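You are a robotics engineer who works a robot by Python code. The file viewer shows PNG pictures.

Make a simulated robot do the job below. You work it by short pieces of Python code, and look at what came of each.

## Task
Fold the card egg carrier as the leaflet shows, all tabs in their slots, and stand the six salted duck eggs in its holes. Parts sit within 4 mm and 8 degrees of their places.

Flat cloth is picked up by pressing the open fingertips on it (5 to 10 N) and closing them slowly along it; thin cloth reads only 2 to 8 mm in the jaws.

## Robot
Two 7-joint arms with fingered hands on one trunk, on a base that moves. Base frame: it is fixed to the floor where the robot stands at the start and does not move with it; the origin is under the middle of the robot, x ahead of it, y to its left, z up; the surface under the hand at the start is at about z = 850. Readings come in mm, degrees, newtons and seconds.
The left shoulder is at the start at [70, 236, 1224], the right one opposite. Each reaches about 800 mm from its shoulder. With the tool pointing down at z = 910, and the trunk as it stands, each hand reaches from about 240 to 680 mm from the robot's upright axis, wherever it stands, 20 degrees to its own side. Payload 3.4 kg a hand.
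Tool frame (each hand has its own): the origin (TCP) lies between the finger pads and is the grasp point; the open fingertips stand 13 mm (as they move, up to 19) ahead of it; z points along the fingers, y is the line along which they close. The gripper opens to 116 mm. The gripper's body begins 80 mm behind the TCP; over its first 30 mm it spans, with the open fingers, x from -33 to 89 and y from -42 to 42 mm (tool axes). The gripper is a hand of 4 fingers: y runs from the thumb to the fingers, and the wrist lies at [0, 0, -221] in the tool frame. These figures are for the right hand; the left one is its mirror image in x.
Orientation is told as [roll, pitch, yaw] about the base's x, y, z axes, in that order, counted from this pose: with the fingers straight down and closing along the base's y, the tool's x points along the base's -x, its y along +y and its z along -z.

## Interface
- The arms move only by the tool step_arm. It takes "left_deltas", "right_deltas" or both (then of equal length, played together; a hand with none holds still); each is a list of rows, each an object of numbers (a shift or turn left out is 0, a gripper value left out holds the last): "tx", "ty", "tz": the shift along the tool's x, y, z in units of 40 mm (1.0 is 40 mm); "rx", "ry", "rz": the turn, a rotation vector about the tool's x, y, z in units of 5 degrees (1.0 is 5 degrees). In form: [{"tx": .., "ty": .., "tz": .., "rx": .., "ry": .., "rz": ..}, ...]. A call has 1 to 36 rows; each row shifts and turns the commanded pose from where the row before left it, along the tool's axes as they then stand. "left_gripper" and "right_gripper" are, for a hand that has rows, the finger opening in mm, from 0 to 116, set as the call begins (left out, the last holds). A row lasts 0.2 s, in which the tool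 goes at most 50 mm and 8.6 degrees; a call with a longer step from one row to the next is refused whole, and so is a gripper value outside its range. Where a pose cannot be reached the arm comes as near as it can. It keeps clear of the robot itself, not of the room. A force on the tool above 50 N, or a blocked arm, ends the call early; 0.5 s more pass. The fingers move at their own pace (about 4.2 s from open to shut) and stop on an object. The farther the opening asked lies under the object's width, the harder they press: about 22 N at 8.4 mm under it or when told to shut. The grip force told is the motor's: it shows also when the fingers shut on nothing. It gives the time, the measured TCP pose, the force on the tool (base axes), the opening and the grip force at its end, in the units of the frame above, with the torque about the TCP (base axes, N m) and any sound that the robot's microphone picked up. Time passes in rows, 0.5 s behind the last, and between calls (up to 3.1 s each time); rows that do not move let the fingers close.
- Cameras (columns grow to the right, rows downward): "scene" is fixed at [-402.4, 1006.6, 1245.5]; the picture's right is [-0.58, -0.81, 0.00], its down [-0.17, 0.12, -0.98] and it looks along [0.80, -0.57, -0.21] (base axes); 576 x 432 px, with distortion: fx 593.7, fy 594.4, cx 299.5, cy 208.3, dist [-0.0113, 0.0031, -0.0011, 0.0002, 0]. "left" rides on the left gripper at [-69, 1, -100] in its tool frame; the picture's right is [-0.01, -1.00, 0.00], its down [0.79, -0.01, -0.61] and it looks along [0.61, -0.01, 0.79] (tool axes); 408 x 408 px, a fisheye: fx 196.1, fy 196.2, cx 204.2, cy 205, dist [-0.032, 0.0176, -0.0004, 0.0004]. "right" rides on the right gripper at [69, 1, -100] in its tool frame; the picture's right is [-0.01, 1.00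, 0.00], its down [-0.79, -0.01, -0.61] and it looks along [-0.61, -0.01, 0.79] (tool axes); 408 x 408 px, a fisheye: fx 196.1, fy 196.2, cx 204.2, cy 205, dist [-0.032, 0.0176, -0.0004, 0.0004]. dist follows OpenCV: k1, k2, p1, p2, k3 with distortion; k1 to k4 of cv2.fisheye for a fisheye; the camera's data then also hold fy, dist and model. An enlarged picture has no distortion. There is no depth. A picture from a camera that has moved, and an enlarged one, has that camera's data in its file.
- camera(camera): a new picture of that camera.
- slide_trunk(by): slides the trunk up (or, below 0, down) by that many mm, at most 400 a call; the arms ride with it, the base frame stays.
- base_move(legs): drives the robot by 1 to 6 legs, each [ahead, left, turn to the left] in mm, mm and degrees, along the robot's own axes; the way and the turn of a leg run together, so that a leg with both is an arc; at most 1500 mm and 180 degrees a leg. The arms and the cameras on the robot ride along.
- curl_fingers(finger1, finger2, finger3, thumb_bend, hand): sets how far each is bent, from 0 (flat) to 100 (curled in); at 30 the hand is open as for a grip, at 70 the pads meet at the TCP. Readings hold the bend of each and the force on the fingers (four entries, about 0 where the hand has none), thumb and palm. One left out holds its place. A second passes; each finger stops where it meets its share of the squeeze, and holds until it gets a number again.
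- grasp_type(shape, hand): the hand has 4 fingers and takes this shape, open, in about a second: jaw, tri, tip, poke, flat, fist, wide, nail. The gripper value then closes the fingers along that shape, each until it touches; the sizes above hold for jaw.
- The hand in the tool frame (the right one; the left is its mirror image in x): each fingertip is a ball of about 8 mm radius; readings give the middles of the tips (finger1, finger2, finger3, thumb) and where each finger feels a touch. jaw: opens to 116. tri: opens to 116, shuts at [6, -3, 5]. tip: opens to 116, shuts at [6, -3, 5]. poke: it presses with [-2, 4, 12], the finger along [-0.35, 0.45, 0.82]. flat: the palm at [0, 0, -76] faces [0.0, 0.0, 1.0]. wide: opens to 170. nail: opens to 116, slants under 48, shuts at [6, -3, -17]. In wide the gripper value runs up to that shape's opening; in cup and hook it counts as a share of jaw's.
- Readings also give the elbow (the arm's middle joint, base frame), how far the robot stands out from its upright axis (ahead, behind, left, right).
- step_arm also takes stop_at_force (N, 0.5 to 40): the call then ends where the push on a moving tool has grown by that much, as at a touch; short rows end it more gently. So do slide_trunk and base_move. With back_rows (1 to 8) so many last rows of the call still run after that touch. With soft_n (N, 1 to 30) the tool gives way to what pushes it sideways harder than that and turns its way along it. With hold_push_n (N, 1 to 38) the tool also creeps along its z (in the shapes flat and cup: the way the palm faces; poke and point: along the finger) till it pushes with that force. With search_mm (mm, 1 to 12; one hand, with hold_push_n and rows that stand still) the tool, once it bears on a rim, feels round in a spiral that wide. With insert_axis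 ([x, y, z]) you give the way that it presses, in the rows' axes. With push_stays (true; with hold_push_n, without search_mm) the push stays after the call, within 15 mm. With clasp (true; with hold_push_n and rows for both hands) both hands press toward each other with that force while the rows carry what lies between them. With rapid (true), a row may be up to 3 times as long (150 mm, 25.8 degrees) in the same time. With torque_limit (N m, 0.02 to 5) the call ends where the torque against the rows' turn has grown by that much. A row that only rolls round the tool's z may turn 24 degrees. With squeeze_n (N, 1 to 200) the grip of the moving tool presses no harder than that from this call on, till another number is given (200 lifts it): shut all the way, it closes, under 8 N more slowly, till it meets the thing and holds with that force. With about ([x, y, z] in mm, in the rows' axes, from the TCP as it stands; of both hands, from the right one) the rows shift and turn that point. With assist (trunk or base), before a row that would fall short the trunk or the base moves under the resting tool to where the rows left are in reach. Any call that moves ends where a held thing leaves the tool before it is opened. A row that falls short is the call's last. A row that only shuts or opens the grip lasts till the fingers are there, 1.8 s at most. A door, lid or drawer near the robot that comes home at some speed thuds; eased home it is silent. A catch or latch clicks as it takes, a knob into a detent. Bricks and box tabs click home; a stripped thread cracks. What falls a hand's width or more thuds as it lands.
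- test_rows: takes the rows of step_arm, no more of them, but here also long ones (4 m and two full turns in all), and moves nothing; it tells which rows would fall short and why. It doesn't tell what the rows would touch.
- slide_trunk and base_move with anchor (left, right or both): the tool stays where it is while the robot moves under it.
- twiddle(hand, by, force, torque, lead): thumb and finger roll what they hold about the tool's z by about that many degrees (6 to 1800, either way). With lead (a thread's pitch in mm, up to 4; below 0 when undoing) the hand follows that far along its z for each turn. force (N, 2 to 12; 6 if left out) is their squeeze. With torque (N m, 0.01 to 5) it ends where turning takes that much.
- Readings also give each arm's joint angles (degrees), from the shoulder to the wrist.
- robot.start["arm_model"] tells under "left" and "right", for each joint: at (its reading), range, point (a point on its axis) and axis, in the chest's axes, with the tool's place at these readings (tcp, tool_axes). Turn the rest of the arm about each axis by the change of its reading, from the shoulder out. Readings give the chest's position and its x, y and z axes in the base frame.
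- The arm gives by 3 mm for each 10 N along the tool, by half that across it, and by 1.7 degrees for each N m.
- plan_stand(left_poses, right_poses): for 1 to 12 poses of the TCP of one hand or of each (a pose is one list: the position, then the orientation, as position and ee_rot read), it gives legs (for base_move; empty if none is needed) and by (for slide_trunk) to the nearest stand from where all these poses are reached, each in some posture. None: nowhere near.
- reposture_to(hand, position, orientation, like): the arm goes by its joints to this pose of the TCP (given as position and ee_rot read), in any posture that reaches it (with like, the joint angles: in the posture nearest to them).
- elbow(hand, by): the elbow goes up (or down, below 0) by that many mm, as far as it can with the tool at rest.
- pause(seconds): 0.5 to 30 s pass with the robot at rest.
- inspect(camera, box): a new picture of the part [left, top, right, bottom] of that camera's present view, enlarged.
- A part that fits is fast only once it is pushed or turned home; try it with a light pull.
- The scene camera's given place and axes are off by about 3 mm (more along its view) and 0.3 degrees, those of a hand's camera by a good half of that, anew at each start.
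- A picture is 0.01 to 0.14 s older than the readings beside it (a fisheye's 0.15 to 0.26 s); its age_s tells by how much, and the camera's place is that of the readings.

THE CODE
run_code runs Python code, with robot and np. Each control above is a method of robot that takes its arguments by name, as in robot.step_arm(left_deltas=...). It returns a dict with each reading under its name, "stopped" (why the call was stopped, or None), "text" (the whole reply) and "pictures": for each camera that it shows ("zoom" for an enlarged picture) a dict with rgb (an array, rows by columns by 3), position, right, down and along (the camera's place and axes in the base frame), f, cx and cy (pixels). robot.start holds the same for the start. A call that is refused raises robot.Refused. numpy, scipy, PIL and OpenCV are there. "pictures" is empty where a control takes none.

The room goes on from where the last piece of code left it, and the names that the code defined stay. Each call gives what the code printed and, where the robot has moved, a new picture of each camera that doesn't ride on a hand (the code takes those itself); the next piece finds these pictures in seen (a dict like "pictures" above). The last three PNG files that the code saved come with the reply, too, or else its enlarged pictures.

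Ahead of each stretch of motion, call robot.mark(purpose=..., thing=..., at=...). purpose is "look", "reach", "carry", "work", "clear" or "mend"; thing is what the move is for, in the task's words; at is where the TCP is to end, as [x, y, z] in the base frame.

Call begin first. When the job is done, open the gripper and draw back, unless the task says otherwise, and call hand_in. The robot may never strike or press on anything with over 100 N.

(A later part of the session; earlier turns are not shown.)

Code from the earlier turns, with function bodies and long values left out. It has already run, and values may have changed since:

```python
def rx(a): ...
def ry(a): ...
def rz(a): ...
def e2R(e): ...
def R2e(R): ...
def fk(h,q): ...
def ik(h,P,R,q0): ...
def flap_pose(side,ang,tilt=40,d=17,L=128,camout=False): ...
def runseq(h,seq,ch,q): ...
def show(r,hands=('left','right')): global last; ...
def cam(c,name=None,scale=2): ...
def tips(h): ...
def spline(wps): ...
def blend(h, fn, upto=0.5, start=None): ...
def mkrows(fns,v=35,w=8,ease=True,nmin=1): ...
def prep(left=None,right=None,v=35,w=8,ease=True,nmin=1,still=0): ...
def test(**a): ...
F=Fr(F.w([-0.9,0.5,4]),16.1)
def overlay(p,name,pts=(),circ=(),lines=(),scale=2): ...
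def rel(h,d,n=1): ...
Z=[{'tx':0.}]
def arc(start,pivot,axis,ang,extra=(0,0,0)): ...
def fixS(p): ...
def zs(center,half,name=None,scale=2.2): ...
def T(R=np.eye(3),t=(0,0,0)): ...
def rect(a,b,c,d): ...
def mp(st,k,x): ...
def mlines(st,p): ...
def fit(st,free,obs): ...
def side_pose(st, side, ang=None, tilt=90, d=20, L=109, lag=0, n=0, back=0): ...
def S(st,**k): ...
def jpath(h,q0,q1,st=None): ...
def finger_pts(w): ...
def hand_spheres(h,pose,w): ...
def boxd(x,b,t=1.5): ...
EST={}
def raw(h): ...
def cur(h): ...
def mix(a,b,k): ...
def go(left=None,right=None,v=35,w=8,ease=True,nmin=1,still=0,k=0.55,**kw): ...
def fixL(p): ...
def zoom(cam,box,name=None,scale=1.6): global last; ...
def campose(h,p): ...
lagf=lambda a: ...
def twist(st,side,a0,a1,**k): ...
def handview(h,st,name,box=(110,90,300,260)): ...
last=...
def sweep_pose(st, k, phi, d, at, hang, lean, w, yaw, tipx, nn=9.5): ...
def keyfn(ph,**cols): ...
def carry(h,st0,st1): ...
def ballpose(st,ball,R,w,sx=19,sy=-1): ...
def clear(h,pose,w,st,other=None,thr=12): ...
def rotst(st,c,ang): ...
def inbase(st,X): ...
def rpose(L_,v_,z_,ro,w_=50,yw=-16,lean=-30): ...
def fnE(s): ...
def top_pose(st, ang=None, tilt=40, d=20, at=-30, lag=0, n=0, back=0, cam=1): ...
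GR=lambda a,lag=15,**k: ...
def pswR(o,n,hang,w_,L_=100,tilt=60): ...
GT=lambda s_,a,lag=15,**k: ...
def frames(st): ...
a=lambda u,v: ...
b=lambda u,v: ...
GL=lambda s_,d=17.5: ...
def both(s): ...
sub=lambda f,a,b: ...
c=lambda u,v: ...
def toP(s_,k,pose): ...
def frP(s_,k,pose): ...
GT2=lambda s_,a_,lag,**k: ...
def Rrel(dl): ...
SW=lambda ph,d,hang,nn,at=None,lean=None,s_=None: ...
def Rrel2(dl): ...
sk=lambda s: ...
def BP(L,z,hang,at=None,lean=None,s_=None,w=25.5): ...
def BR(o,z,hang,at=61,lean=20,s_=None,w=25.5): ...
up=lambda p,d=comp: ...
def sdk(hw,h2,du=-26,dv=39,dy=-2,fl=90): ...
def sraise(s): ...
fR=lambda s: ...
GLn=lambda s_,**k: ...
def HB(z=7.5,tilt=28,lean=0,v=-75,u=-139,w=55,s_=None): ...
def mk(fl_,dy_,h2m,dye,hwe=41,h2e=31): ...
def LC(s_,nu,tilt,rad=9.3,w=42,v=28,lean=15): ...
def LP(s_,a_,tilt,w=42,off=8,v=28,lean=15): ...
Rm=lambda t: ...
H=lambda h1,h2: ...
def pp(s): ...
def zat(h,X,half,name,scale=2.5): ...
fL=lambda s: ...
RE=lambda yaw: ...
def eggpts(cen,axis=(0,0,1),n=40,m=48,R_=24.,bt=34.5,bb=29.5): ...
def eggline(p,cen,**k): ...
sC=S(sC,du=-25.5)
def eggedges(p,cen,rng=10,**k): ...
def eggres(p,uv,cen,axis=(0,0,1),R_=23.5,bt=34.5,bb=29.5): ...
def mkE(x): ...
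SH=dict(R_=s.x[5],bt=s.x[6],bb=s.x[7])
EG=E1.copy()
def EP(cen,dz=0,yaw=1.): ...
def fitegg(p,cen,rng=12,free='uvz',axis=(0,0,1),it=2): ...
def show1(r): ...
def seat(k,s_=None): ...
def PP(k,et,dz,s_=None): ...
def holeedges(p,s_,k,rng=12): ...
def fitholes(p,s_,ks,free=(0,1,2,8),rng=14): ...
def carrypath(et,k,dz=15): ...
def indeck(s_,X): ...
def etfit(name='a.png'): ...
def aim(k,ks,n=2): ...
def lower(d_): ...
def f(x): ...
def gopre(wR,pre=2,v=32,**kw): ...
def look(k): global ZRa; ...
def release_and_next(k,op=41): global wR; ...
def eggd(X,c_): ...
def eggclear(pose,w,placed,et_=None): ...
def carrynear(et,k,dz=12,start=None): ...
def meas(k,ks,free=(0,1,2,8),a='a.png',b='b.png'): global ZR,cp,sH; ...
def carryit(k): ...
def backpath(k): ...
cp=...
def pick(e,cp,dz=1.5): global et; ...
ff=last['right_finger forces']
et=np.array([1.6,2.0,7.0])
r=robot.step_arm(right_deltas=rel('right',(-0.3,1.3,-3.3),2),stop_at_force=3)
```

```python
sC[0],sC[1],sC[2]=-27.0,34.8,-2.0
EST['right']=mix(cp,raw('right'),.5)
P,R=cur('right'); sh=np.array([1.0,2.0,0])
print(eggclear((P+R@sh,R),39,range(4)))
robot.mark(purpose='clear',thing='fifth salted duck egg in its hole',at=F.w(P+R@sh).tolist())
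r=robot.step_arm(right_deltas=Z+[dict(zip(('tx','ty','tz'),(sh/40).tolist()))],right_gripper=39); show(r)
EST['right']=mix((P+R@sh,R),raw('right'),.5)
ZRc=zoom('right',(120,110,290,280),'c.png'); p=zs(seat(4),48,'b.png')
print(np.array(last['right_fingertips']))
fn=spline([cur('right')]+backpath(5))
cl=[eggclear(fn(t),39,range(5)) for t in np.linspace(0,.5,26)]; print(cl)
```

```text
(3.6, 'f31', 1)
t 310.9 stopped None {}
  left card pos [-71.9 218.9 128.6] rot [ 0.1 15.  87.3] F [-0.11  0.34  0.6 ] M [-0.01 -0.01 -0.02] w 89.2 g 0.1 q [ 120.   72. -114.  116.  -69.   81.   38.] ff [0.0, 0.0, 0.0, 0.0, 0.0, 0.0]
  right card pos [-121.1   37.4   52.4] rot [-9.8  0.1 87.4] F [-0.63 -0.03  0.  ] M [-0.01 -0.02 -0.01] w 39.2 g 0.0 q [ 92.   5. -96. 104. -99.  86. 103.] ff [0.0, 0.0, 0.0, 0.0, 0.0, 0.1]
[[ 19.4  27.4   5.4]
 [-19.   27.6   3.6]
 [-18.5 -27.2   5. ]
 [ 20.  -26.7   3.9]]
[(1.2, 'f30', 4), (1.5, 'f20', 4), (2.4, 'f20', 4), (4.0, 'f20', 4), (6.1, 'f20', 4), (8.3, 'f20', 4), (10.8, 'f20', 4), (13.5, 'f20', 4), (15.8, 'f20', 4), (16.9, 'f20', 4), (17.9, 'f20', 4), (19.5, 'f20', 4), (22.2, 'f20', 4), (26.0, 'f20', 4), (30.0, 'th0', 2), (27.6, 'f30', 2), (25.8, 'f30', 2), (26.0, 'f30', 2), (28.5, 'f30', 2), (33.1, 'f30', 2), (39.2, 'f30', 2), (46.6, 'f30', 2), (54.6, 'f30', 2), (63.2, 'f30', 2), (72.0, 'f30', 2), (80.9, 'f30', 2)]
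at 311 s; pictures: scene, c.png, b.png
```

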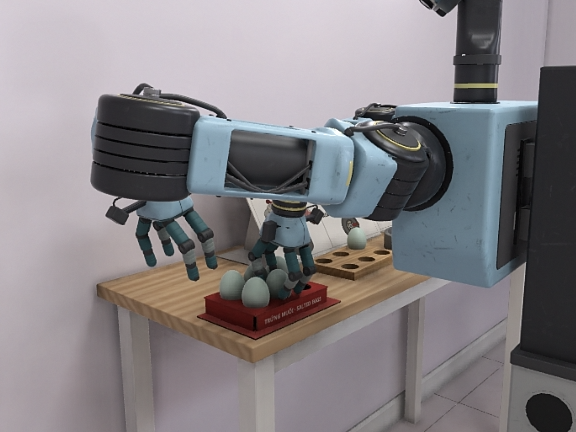

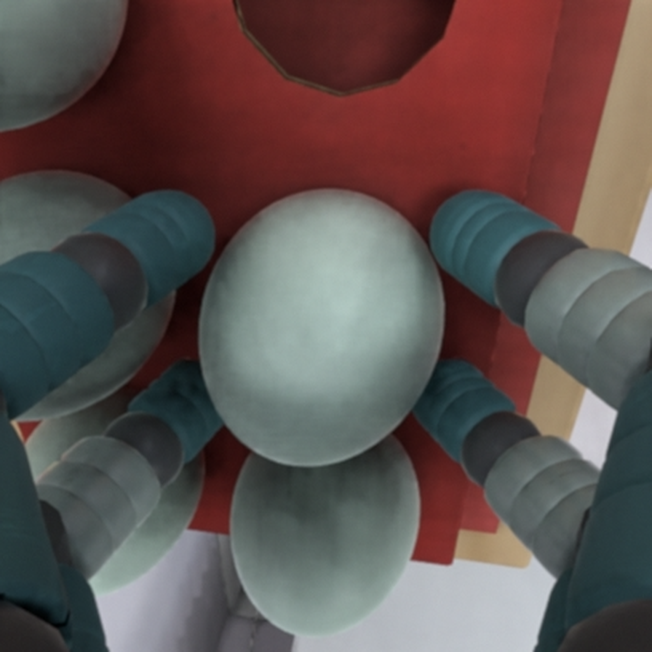

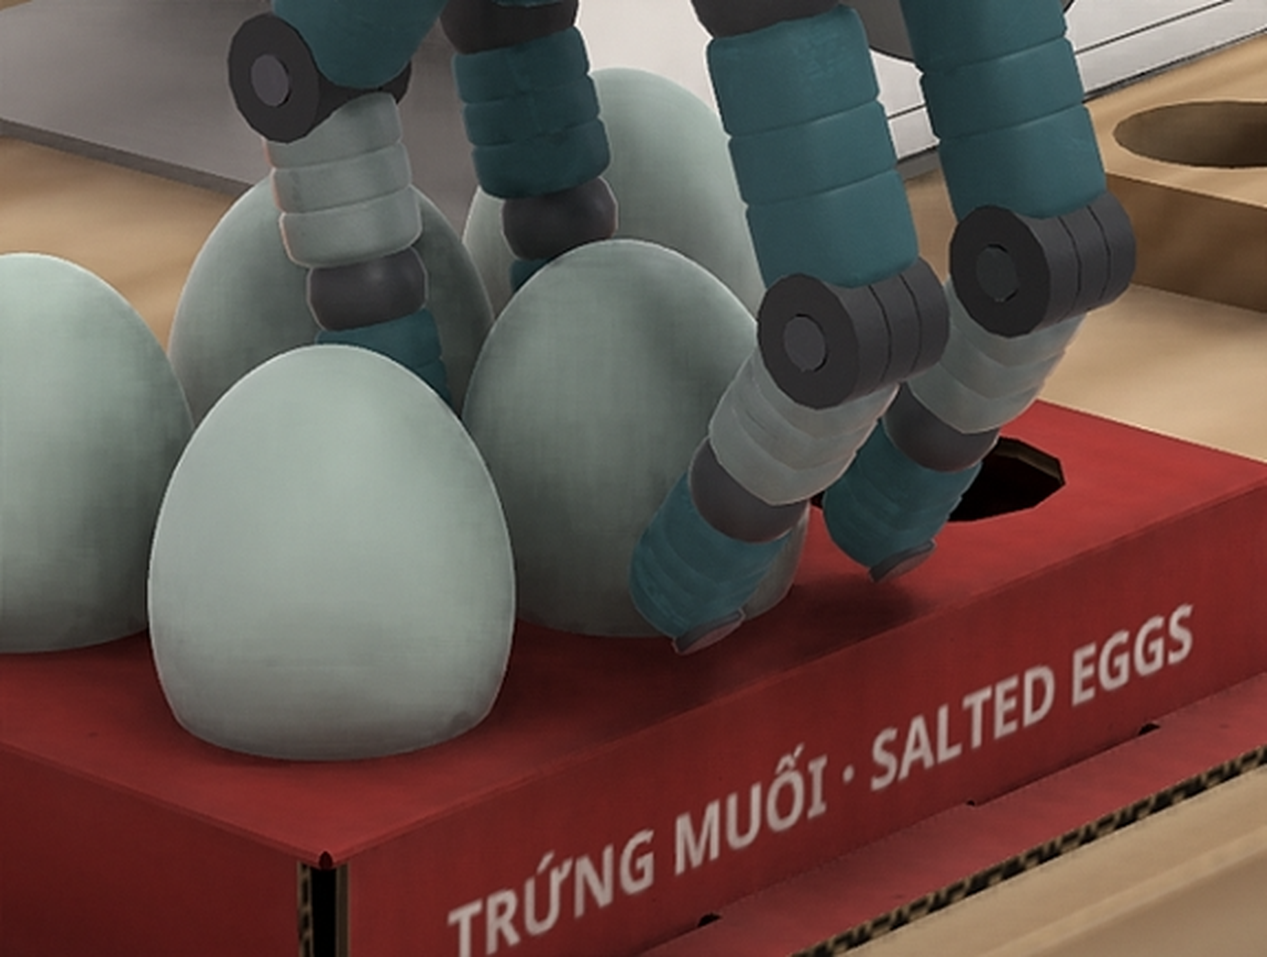

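```python
wR=backpath(5); r=test(right=wR,v=30)
if 'every row is in reach' in r['text']:
    robot.mark(purpose='reach',thing='sixth salted duck egg',at=F.w(EP(EG[5])[0]).tolist())
    r=go(right=wR,v=30)
    e,cp=look(5)
    ZS=zs(seat(4)+[20,10,0],56,'b.png')
    ZL=zoom('left',(140,140,270,270),'c.png',2.4)
```

```text
[17] every row is in reach
right fingertips at the last pose, as now bent (base frame): [[615.0, 75.0, 925.0], [604.0, 112.0, 927.0], [655.0, 127.0, 935.0], [666.0, 91.0, 936.0]]
t 315.6 stopped None {}
  left card pos [-73.8 217.1 129.6] rot [ 0.1 14.9 87.3] F [ 0.62 -0.39  1.  ] M [0.03 0.01 0.  ] w 89.2 g 0.1 q [ 120.   72. -114.  116.  -69.   81.   38.] ff [0.0, 0.0, 0.1, 0.0, 0.1, 0.0]
  right card pos [ -29.  -353.8   82.1] rot [-10.2   0.   91.2] F [-0.3  -0.33 -0.4 ] M [-0.01  0.    0.01] w 38.1 g 0.2 q [ 94.  77. -94. 117. -96.  82.  40.] ff [0.1, 0.1, 0.0, 0.1, 0.0, 0.0]
    right aim [ -28.7 -355.1   83.2] off [-0.3  1.4 -1.1]
egg [ -28.  -352.7   30.8] n 63 res 0.07
[ -27.5 -352.8   81.3] [ -29.  -353.8   82.1]
at 316 s; pictures: scene, a.png, b.png, c.png
```

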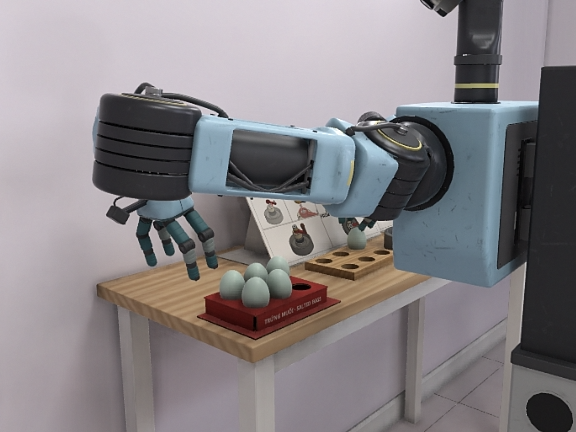

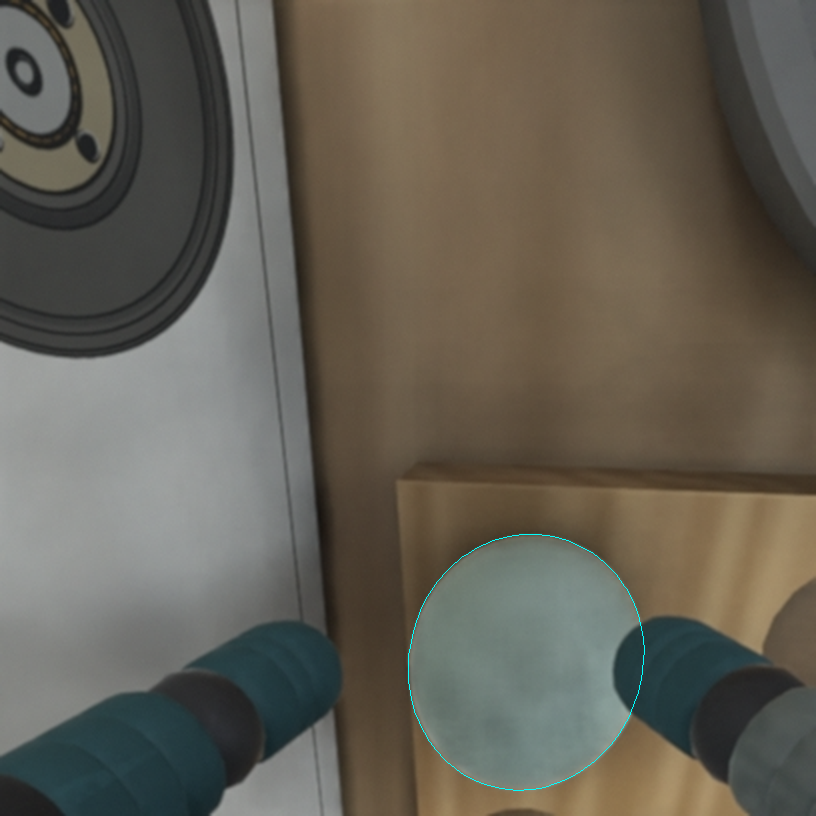

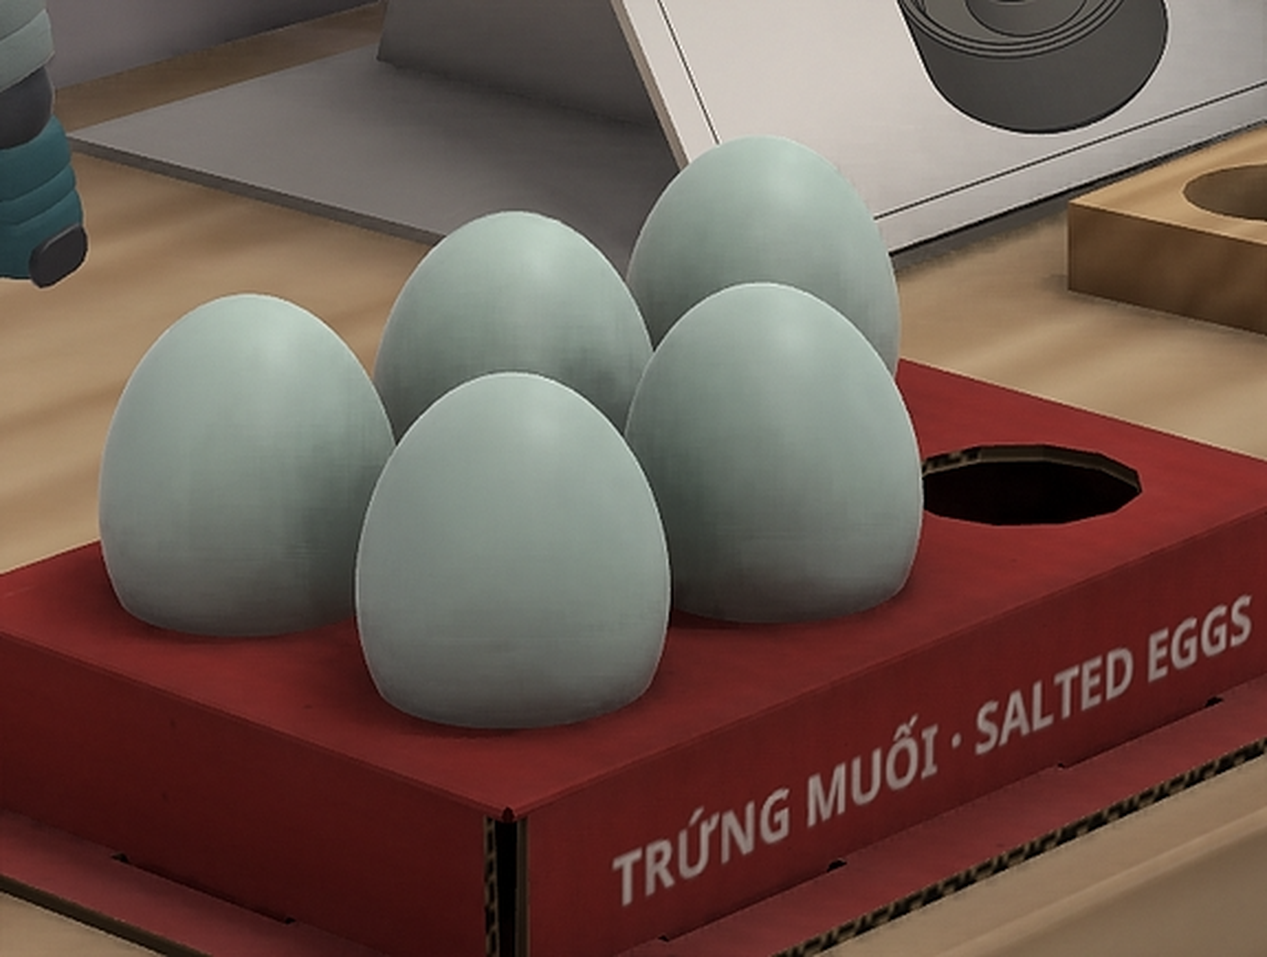

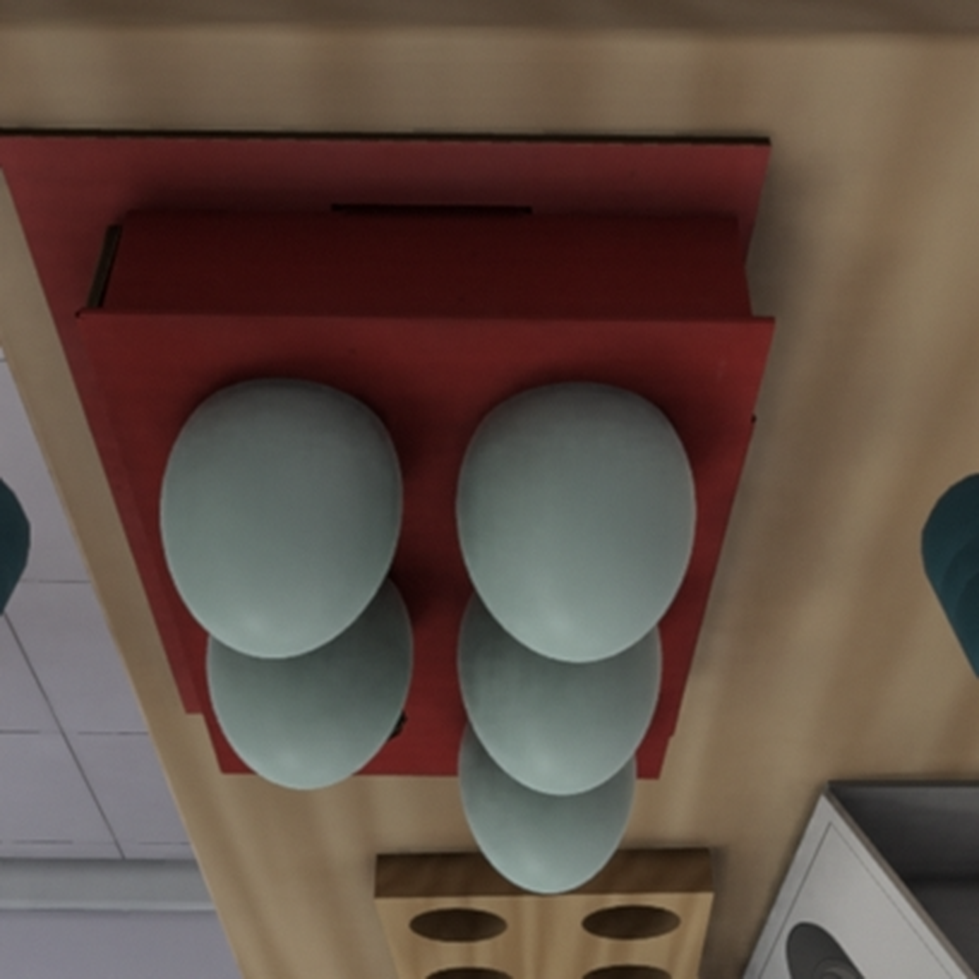

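```python
ZS5,ZL5=ZS,ZL
def pick(e,cp,dz=1.0):
    global et
    EST['right']=cp
    e1=e+[-1.5,0,dz]
    r=go(right=[EP(e1,22),EP(e1)],v=14,right_gripper=46)
    ZRb=zoom('right',(140,130,268,258)); cpb=campose('right',ZRb); eb=fitegg(ZRb,cpb[0]+cpb[1]@np.array([0,0,9]),rng=20,free='uvz'); x=cpb[1].T@(eb-cpb[0]); print('egg in tool',x.round(1))
    overlay(ZRb,'a.png',lines=[eggline(ZRb,eb,**SH)])
    assert r['stopped'] is None and abs(x[0])<4 and abs(x[1])<4 and 5<x[2]<14
    c_=np.array([x[0],x[1]-.1,x[2]-10.3]); c_=np.where(np.abs(c_)>1.0,c_*.85,0); print('corr',c_.round(1))
    r=robot.step_arm(right_deltas=[dict(zip(('tx','ty','tz'),(c_/40).tolist()))]+Z*5,right_gripper=0,squeeze_n=5); show(r); EST['right']=raw('right')
    et=etfit('c.png')
k=5
pick(e,cp)
```

```text
t 316.9 stopped None {}
  left card pos [-73.7 217.1 129.6] rot [ 0.1 14.9 87.3] F [ 0.16 -0.15 -0.3 ] M [-0.04  0.02  0.01] w 89.2 g 0.1 q [ 120.   72. -114.  116.  -69.   81.   38.] ff [0.0, 0.1, 0.1, 0.1, 0.0, 0.1]
  right card pos [ -32.  -354.5   38.6] rot [-9.8 -0.2 90.7] F [ 0.48 -0.14 -0.3 ] M [-0.04  0.02  0.01] w 44.4 g 0.1 q [  89.   76.  -96.  116. -100.   76.   41.] ff [0.1, 0.0, 0.1, 0.0, 0.0, 0.1]
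    right aim [ -30.3 -352.8   38.2] off [-1.6 -1.7  0.4]
egg [ -27.7 -355.2   29.3] n 58 res 0.09
egg in tool [ 0.1 -1.5 11. ]
corr [ 0.  -1.4  0. ]
t 318.7 stopped None {}
  left card pos [-73.7 217.  129.6] rot [ 0.1 14.9 87.3] F [ 0.11 -0.34  0.5 ] M [ 0.02 -0.01  0.02] w 89.2 g 0.0 q [ 120.   72. -114.  116.  -69.   81.   38.] ff [0.1, 0.0, 0.0, 0.1, 0.1, 0.1]
  right card pos [ -30.  -354.8   38.9] rot [-9.9 -0.2 90.7] F [1.15 0.4  0.3 ] M [-0.01 -0.02 -0.01] w 29.3 g 3.9 q [  89.   76.  -96.  116. -100.   76.   41.] ff [3.7, 2.8, 2.8, 0.1, 3.9, 0.1]
[[ 19.3  24.2   5.4]
 [-19.   21.5   4. ]
 [-19.  -20.3   3.2]
 [ 18.7 -22.9   4.4]]
egg [ -29. -354.   31.] n 39 res 0.08
egg in tool [ 1.  -0.3  8.6]
at 319 s; pictures: scene, a.png, c.png
```

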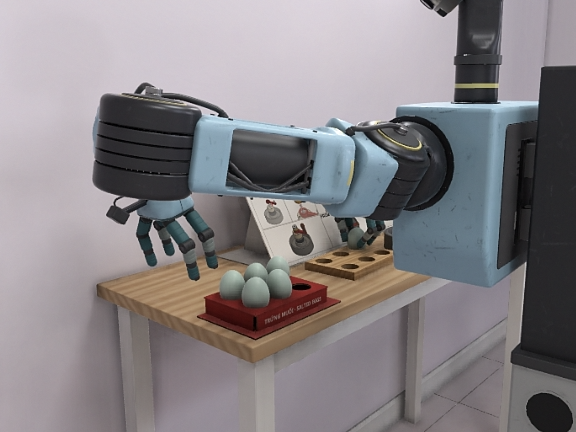

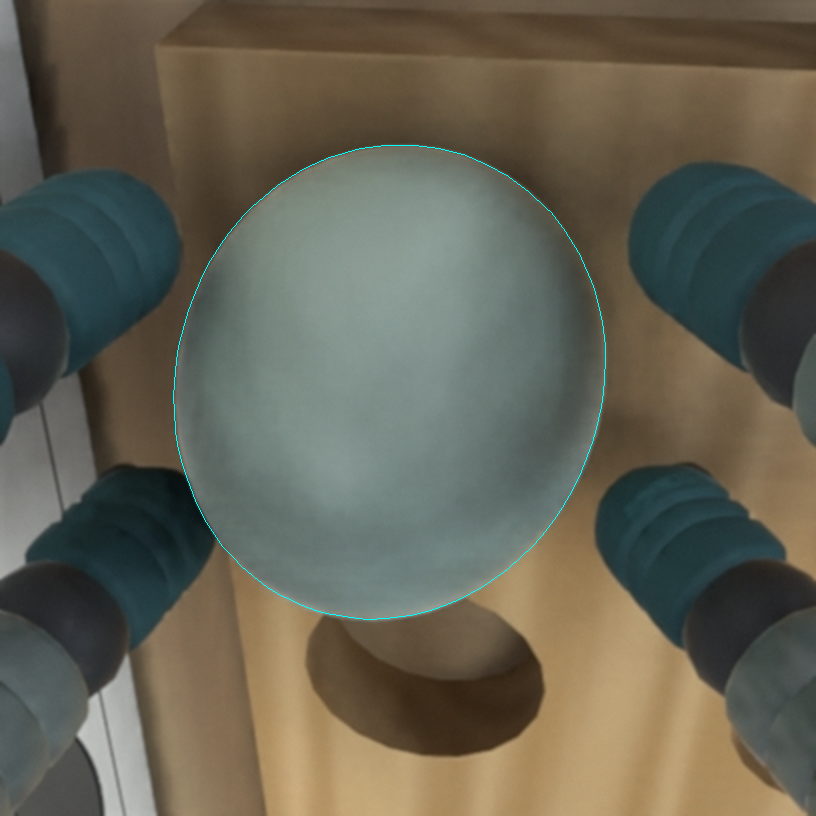

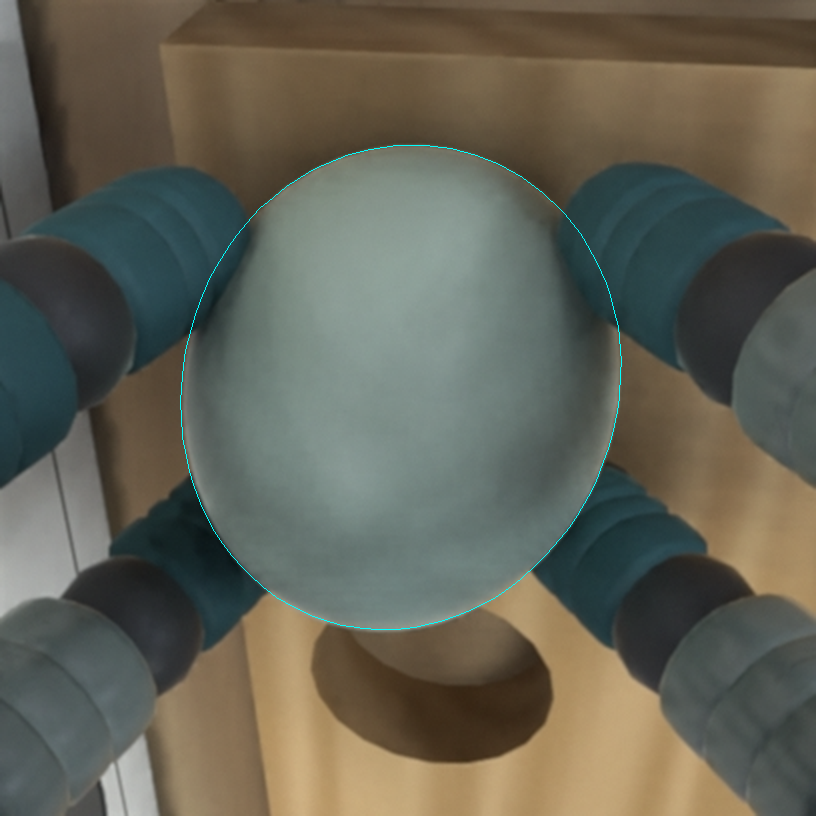

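```python
wR=carrynear(et,5,dz=13); r=test(right=wR,v=30)
assert 'every row is in reach' in r['text']
robot.mark(purpose='carry',thing='sixth salted duck egg to the near right hole',at=F.w(PP(5,et,0)[0]).tolist())
r=go(right=wR,v=30,still=2)
d_=meas(5,[])
ZRd=zoom('right',(160,140,250,200),'c.png',2)
```

```text
[15] every row is in reach
right fingertips at the last pose, as now bent (base frame): [[431.0, 374.0, 912.0], [425.0, 411.0, 914.0], [464.0, 421.0, 921.0], [476.0, 385.0, 921.0]]
t 323.3 stopped None {}
  left card pos [-71.6 219.1 129.3] rot [ 0.1 15.  87.3] F [ 0.48 -0.14 -0.2 ] M [-0.01 -0.04  0.04] w 89.2 g 0.1 q [ 120.   72. -114.  116.  -68.   81.   38.] ff [0.0, 0.0, 0.0, 0.0, 0.0, 0.0]
  right card pos [-125.8  -19.5   69.8] rot [-10.1  -0.1  87.7] F [ 0.37  0.21 -0.5 ] M [-0.01 -0.02 -0.01] w 29.3 g 4.1 q [ 93.  17. -94. 117. -98.  88. 103.] ff [4.9, 3.6, 4.4, 0.0, 4.1, 0.1]
    right aim [-124.7  -18.8   66.8] off [-1.2 -0.7  3. ]
    left_mean force [-0.06  0.07  0.08]
    right_mean force [ 0.06 -0.03 -0.84]
    right_touch [[14.1, 19.0, 4.8], [-13.9, 15.4, 5.0], [-13.7, -15.6, 3.9], [14.9, -17.8, 5.4]]
d [  2.1   0.6 -16. ] [-125.7  -19.4   69.9] [-125.8  -19.5   69.8]
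at 323 s; pictures: scene, a.png, b.png, c.png
```

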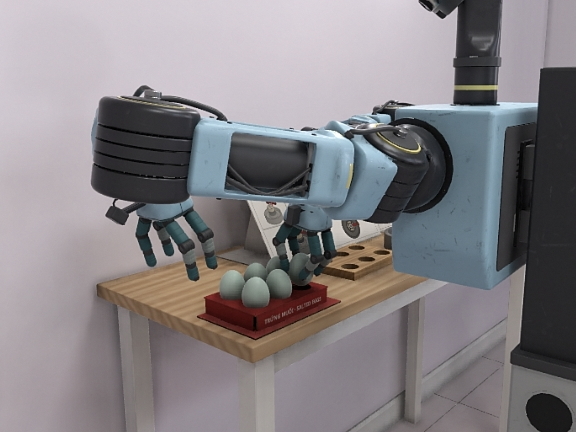

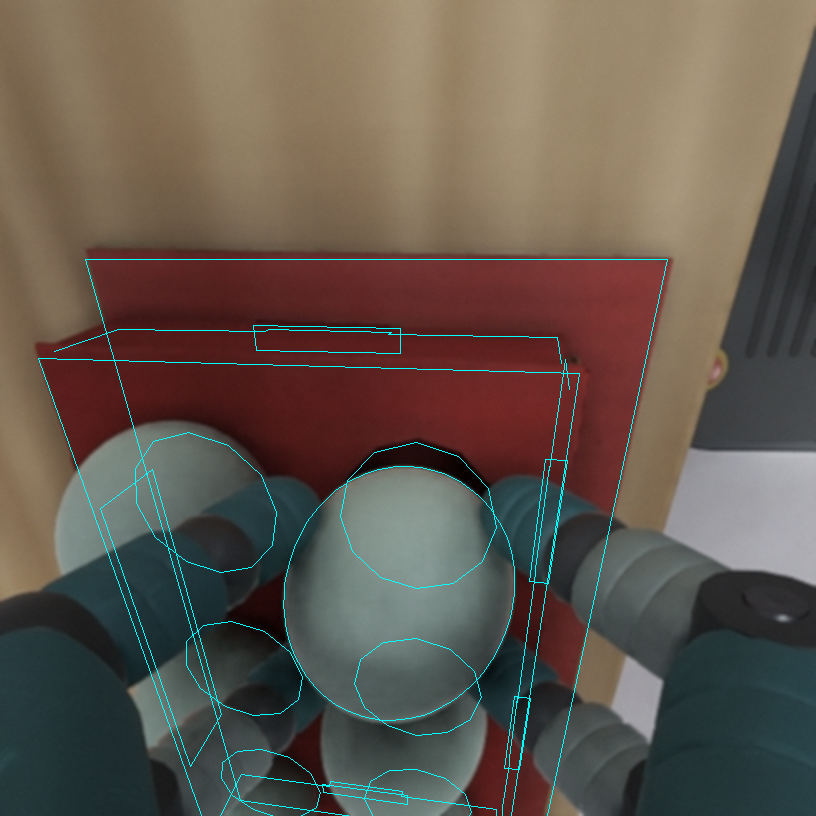

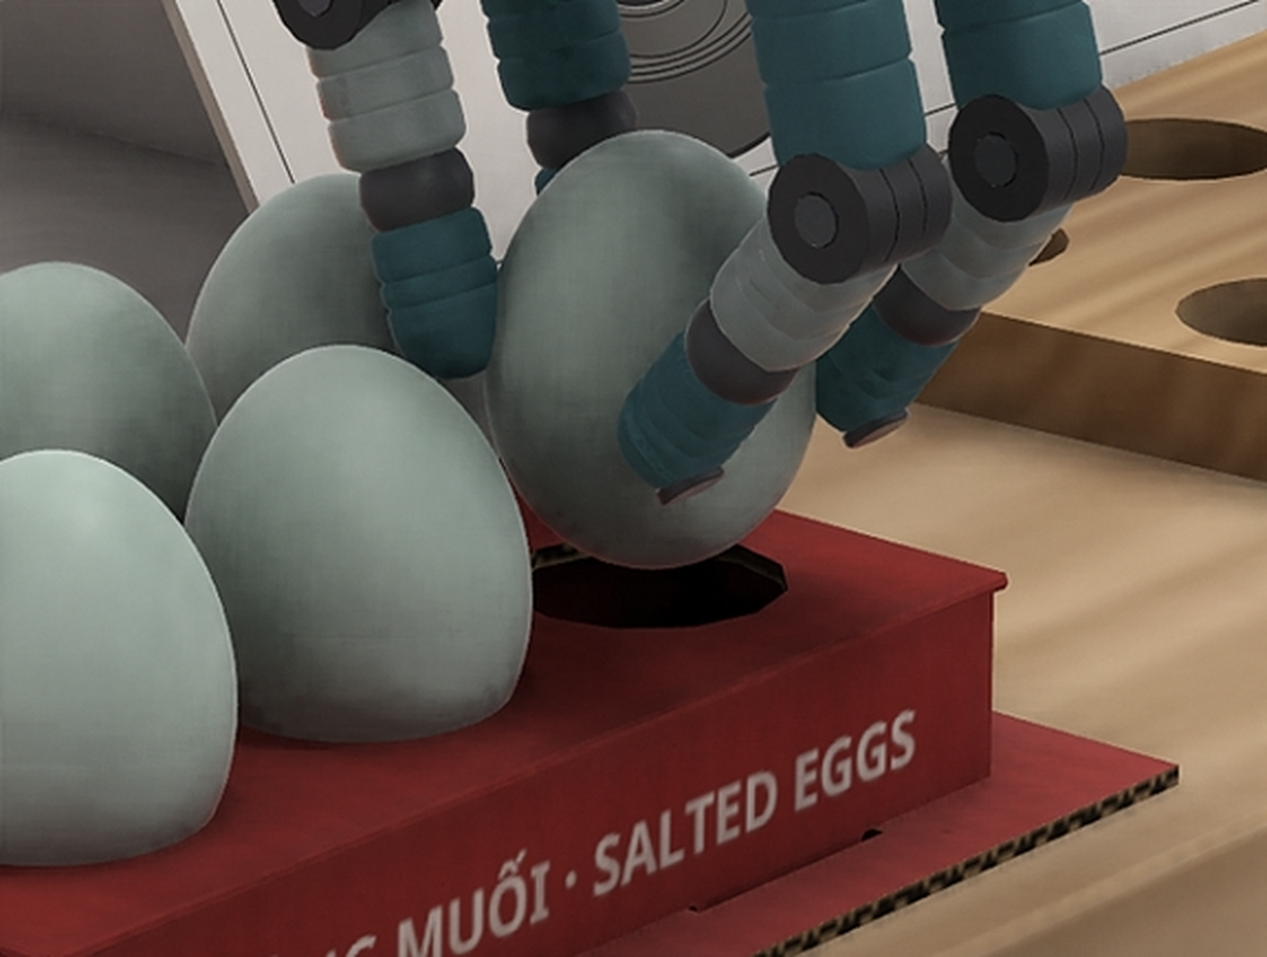

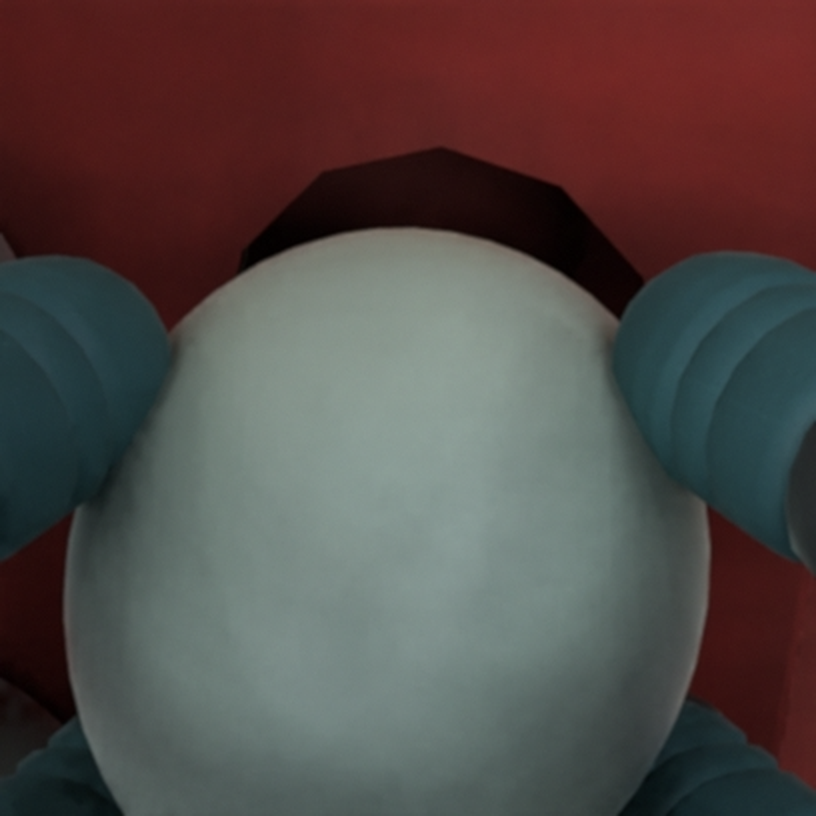

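```python
r=robot.step_arm(right_deltas=rel('right',(1.8,0.4,-9),2)+rel('right',(0,0,-3),1)); show(r); EST['right']=raw('right')
d_=meas(5,[])
```

```text
t 324.5 stopped None {}
  left card pos [-71.6 219.1 129.3] rot [ 0.1 15.  87.3] F [-0.89  0.15 -0.8 ] M [0.   0.   0.02] w 89.2 g 0.0 q [ 120.   72. -114.  116.  -68.   81.   38.] ff [0.0, 0.0, 0.0, 0.0, 0.1, 0.0]
  right card pos [-123.5  -18.4   57.3] rot [-10.1  -0.1  87.7] F [ 0.22  0.04 -1.3 ] M [0.01 0.02 0.  ] w 29.3 g 4.6 q [  92.   17.  -95.  116. -100.   87.  103.] ff [4.9, 3.6, 4.3, 0.1, 4.1, 0.0]
d [-0.4 -0.5 -3. ] [-123.3  -18.3   56.8] [-123.5  -18.4   57.3]
at 324 s; pictures: scene, a.png, b.png
```

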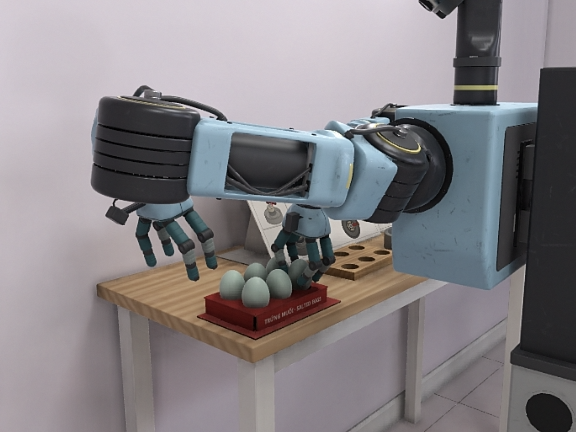

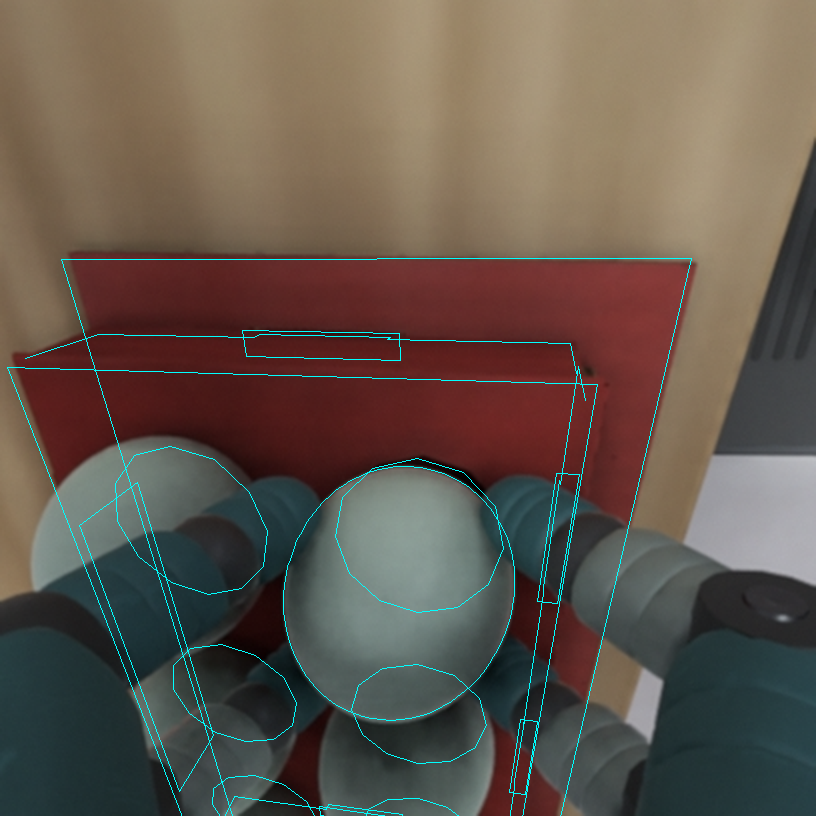

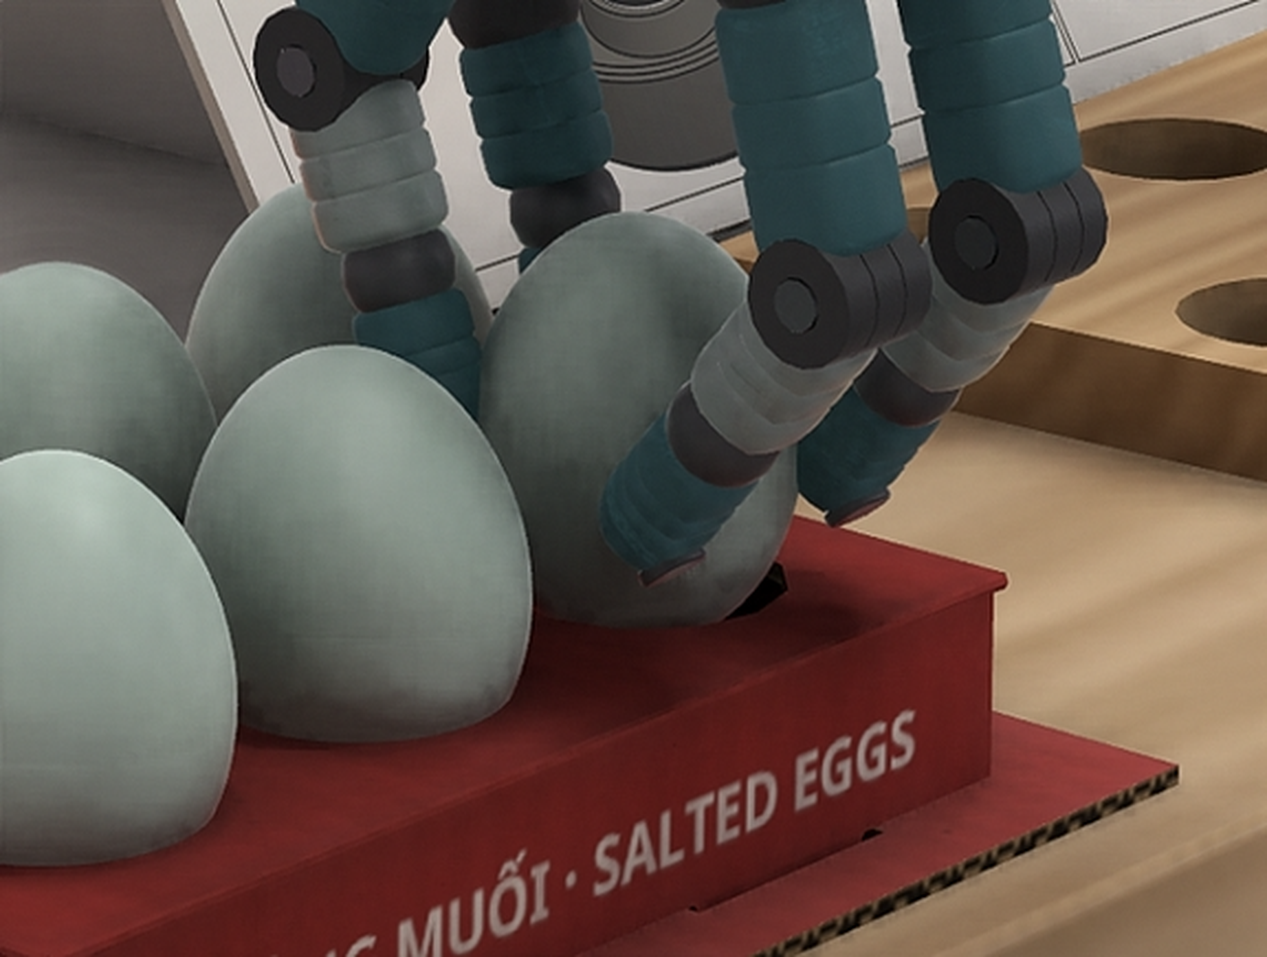

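```python
r=robot.step_arm(right_deltas=rel('right',(-1.3,-0.3,-1.8),1)+rel('right',(0,0,-2.2),2),stop_at_force=5); show(r); EST['right']=raw('right')
d_=meas(5,[])
```

```text
t 325.7 stopped None {}
  left card pos [-71.7 219.2 129.2] rot [ 0.1 15.  87.3] F [-0.55  0.26  0.9 ] M [ 0.02 -0.01  0.  ] w 89.2 g 0.1 q [ 120.   72. -114.  116.  -68.   81.   38.] ff [0.0, 0.1, 0.0, 0.0, 0.0, 0.0]
  right card pos [-123.8  -18.1   54.3] rot [-10.1  -0.1  87.7] F [ 0.39  0.62 -0.4 ] M [ 0.01  0.02 -0.02] w 29.0 g 5.0 q [  92.   17.  -95.  116. -100.   87.  103.] ff [4.7, 4.1, 4.1, 0.0, 3.9, 0.0]
d [-0.7  0.  -0.8] [-123.   -18.8   54.7] [-123.8  -18.1   54.3]
at 326 s; pictures: scene, a.png, b.png
```

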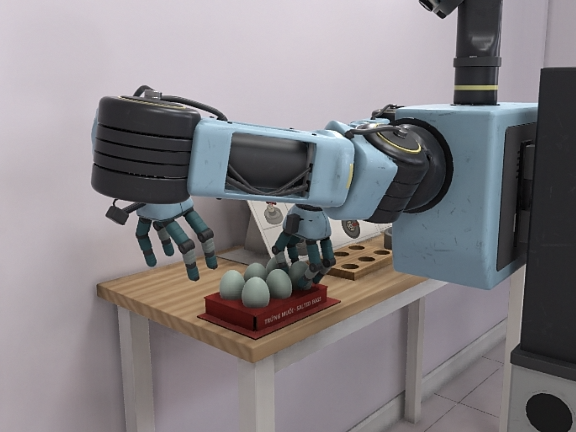

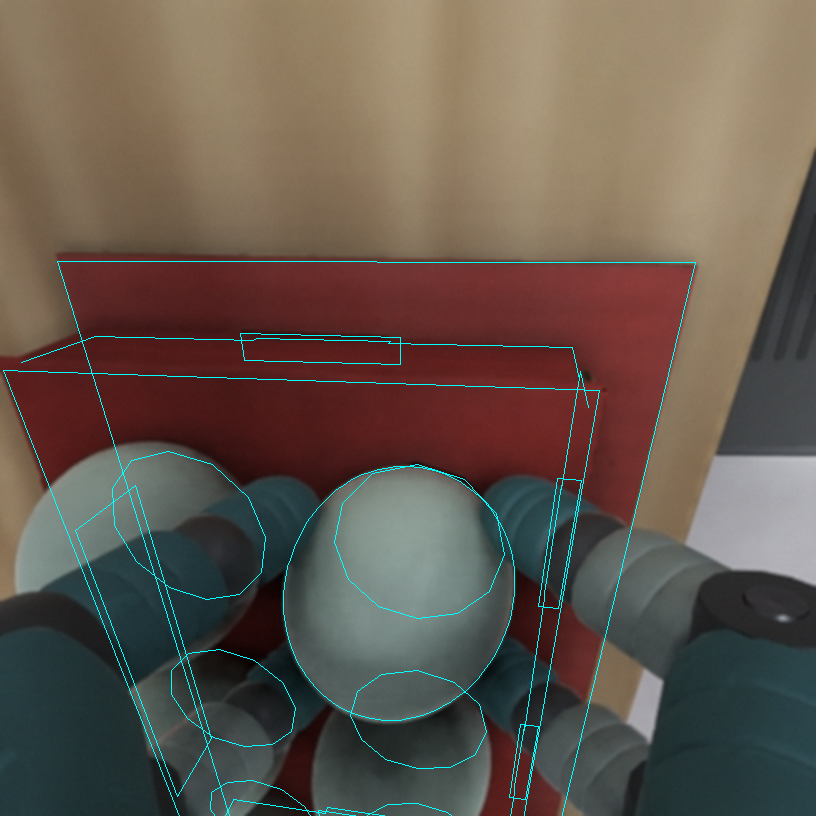

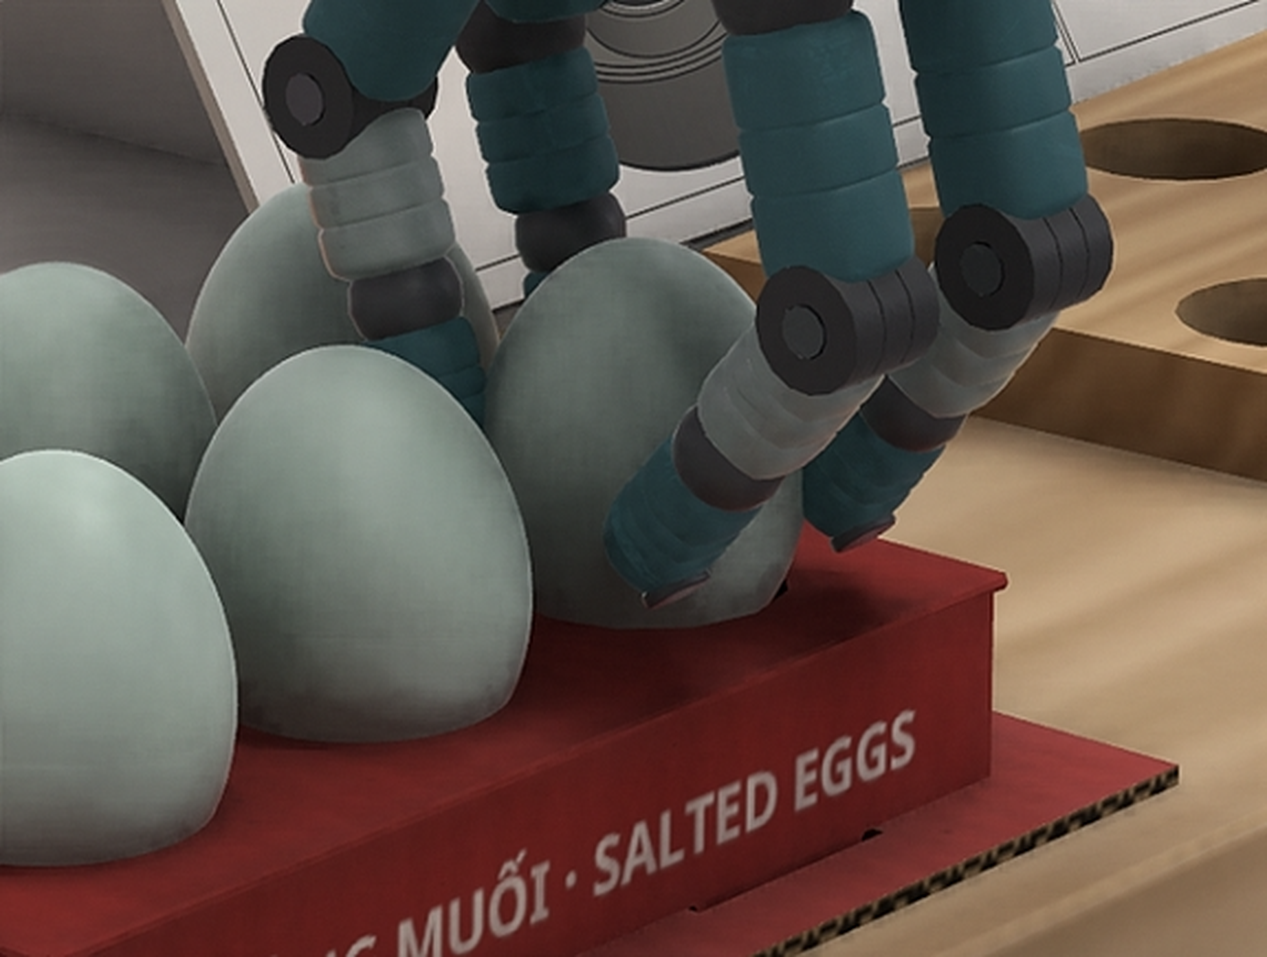

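```python
r=robot.step_arm(right_deltas=rel('right',(-0.7,-0.1,-1.7),1)); show(r); EST['right']=raw('right')
p=zs(seat(5),48,'b.png')
P,R=cur('right')
wR=[(P+[-1,0,22],R),(P+[-10,-6,52],R),(np.array([-215,-45,135.]),R)]
fn=spline([cur('right')]+wR); print([eggclear(fn(t),39,range(6)) for t in np.linspace(0,1,14)])
r=test(right=wR,v=25)
```

```text
t 326.5 stopped None {}
  left card pos [-71.7 219.  129.3] rot [ 0.1 15.  87.3] F [ 0.55 -0.26 -0.1 ] M [-0.01  0.01 -0.01] w 89.2 g 0.1 q [ 120.   72. -114.  116.  -68.   81.   38.] ff [0.1, 0.1, 0.0, 0.0, 0.0, 0.0]
  right card pos [-125.9  -19.2   52.6] rot [-10.1  -0.1  87.7] F [ 0.13 -1.7  -0.1 ] M [-0.01  0.01  0.  ] w 29.0 g 5.0 q [  92.   17.  -96.  116. -101.   87.  103.] ff [5.1, 3.6, 4.1, 0.0, 4.4, 0.0]
[(-1.0, 'th0', 5), (0.9, 'th0', 5), (4.0, 'th0', 5), (8.4, 'th0', 5), (13.5, 'f30', 5), (18.5, 'f30', 5), (22.8, 'f30', 5), (26.4, 'f30', 5), (30.7, 'f30', 5), (36.1, 'f30', 5), (43.2, 'f30', 5), (51.9, 'f30', 5), (62.1, 'f30', 5), (73.6, 'f30', 5)]
[8] every row is in reach
right fingertips at the last pose, as now bent (base frame): [[354.0, 324.0, 977.0], [347.0, 362.0, 979.0], [386.0, 371.0, 985.0], [398.0, 335.0, 986.0]]
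at 326 s; pictures: scene, b.png
```

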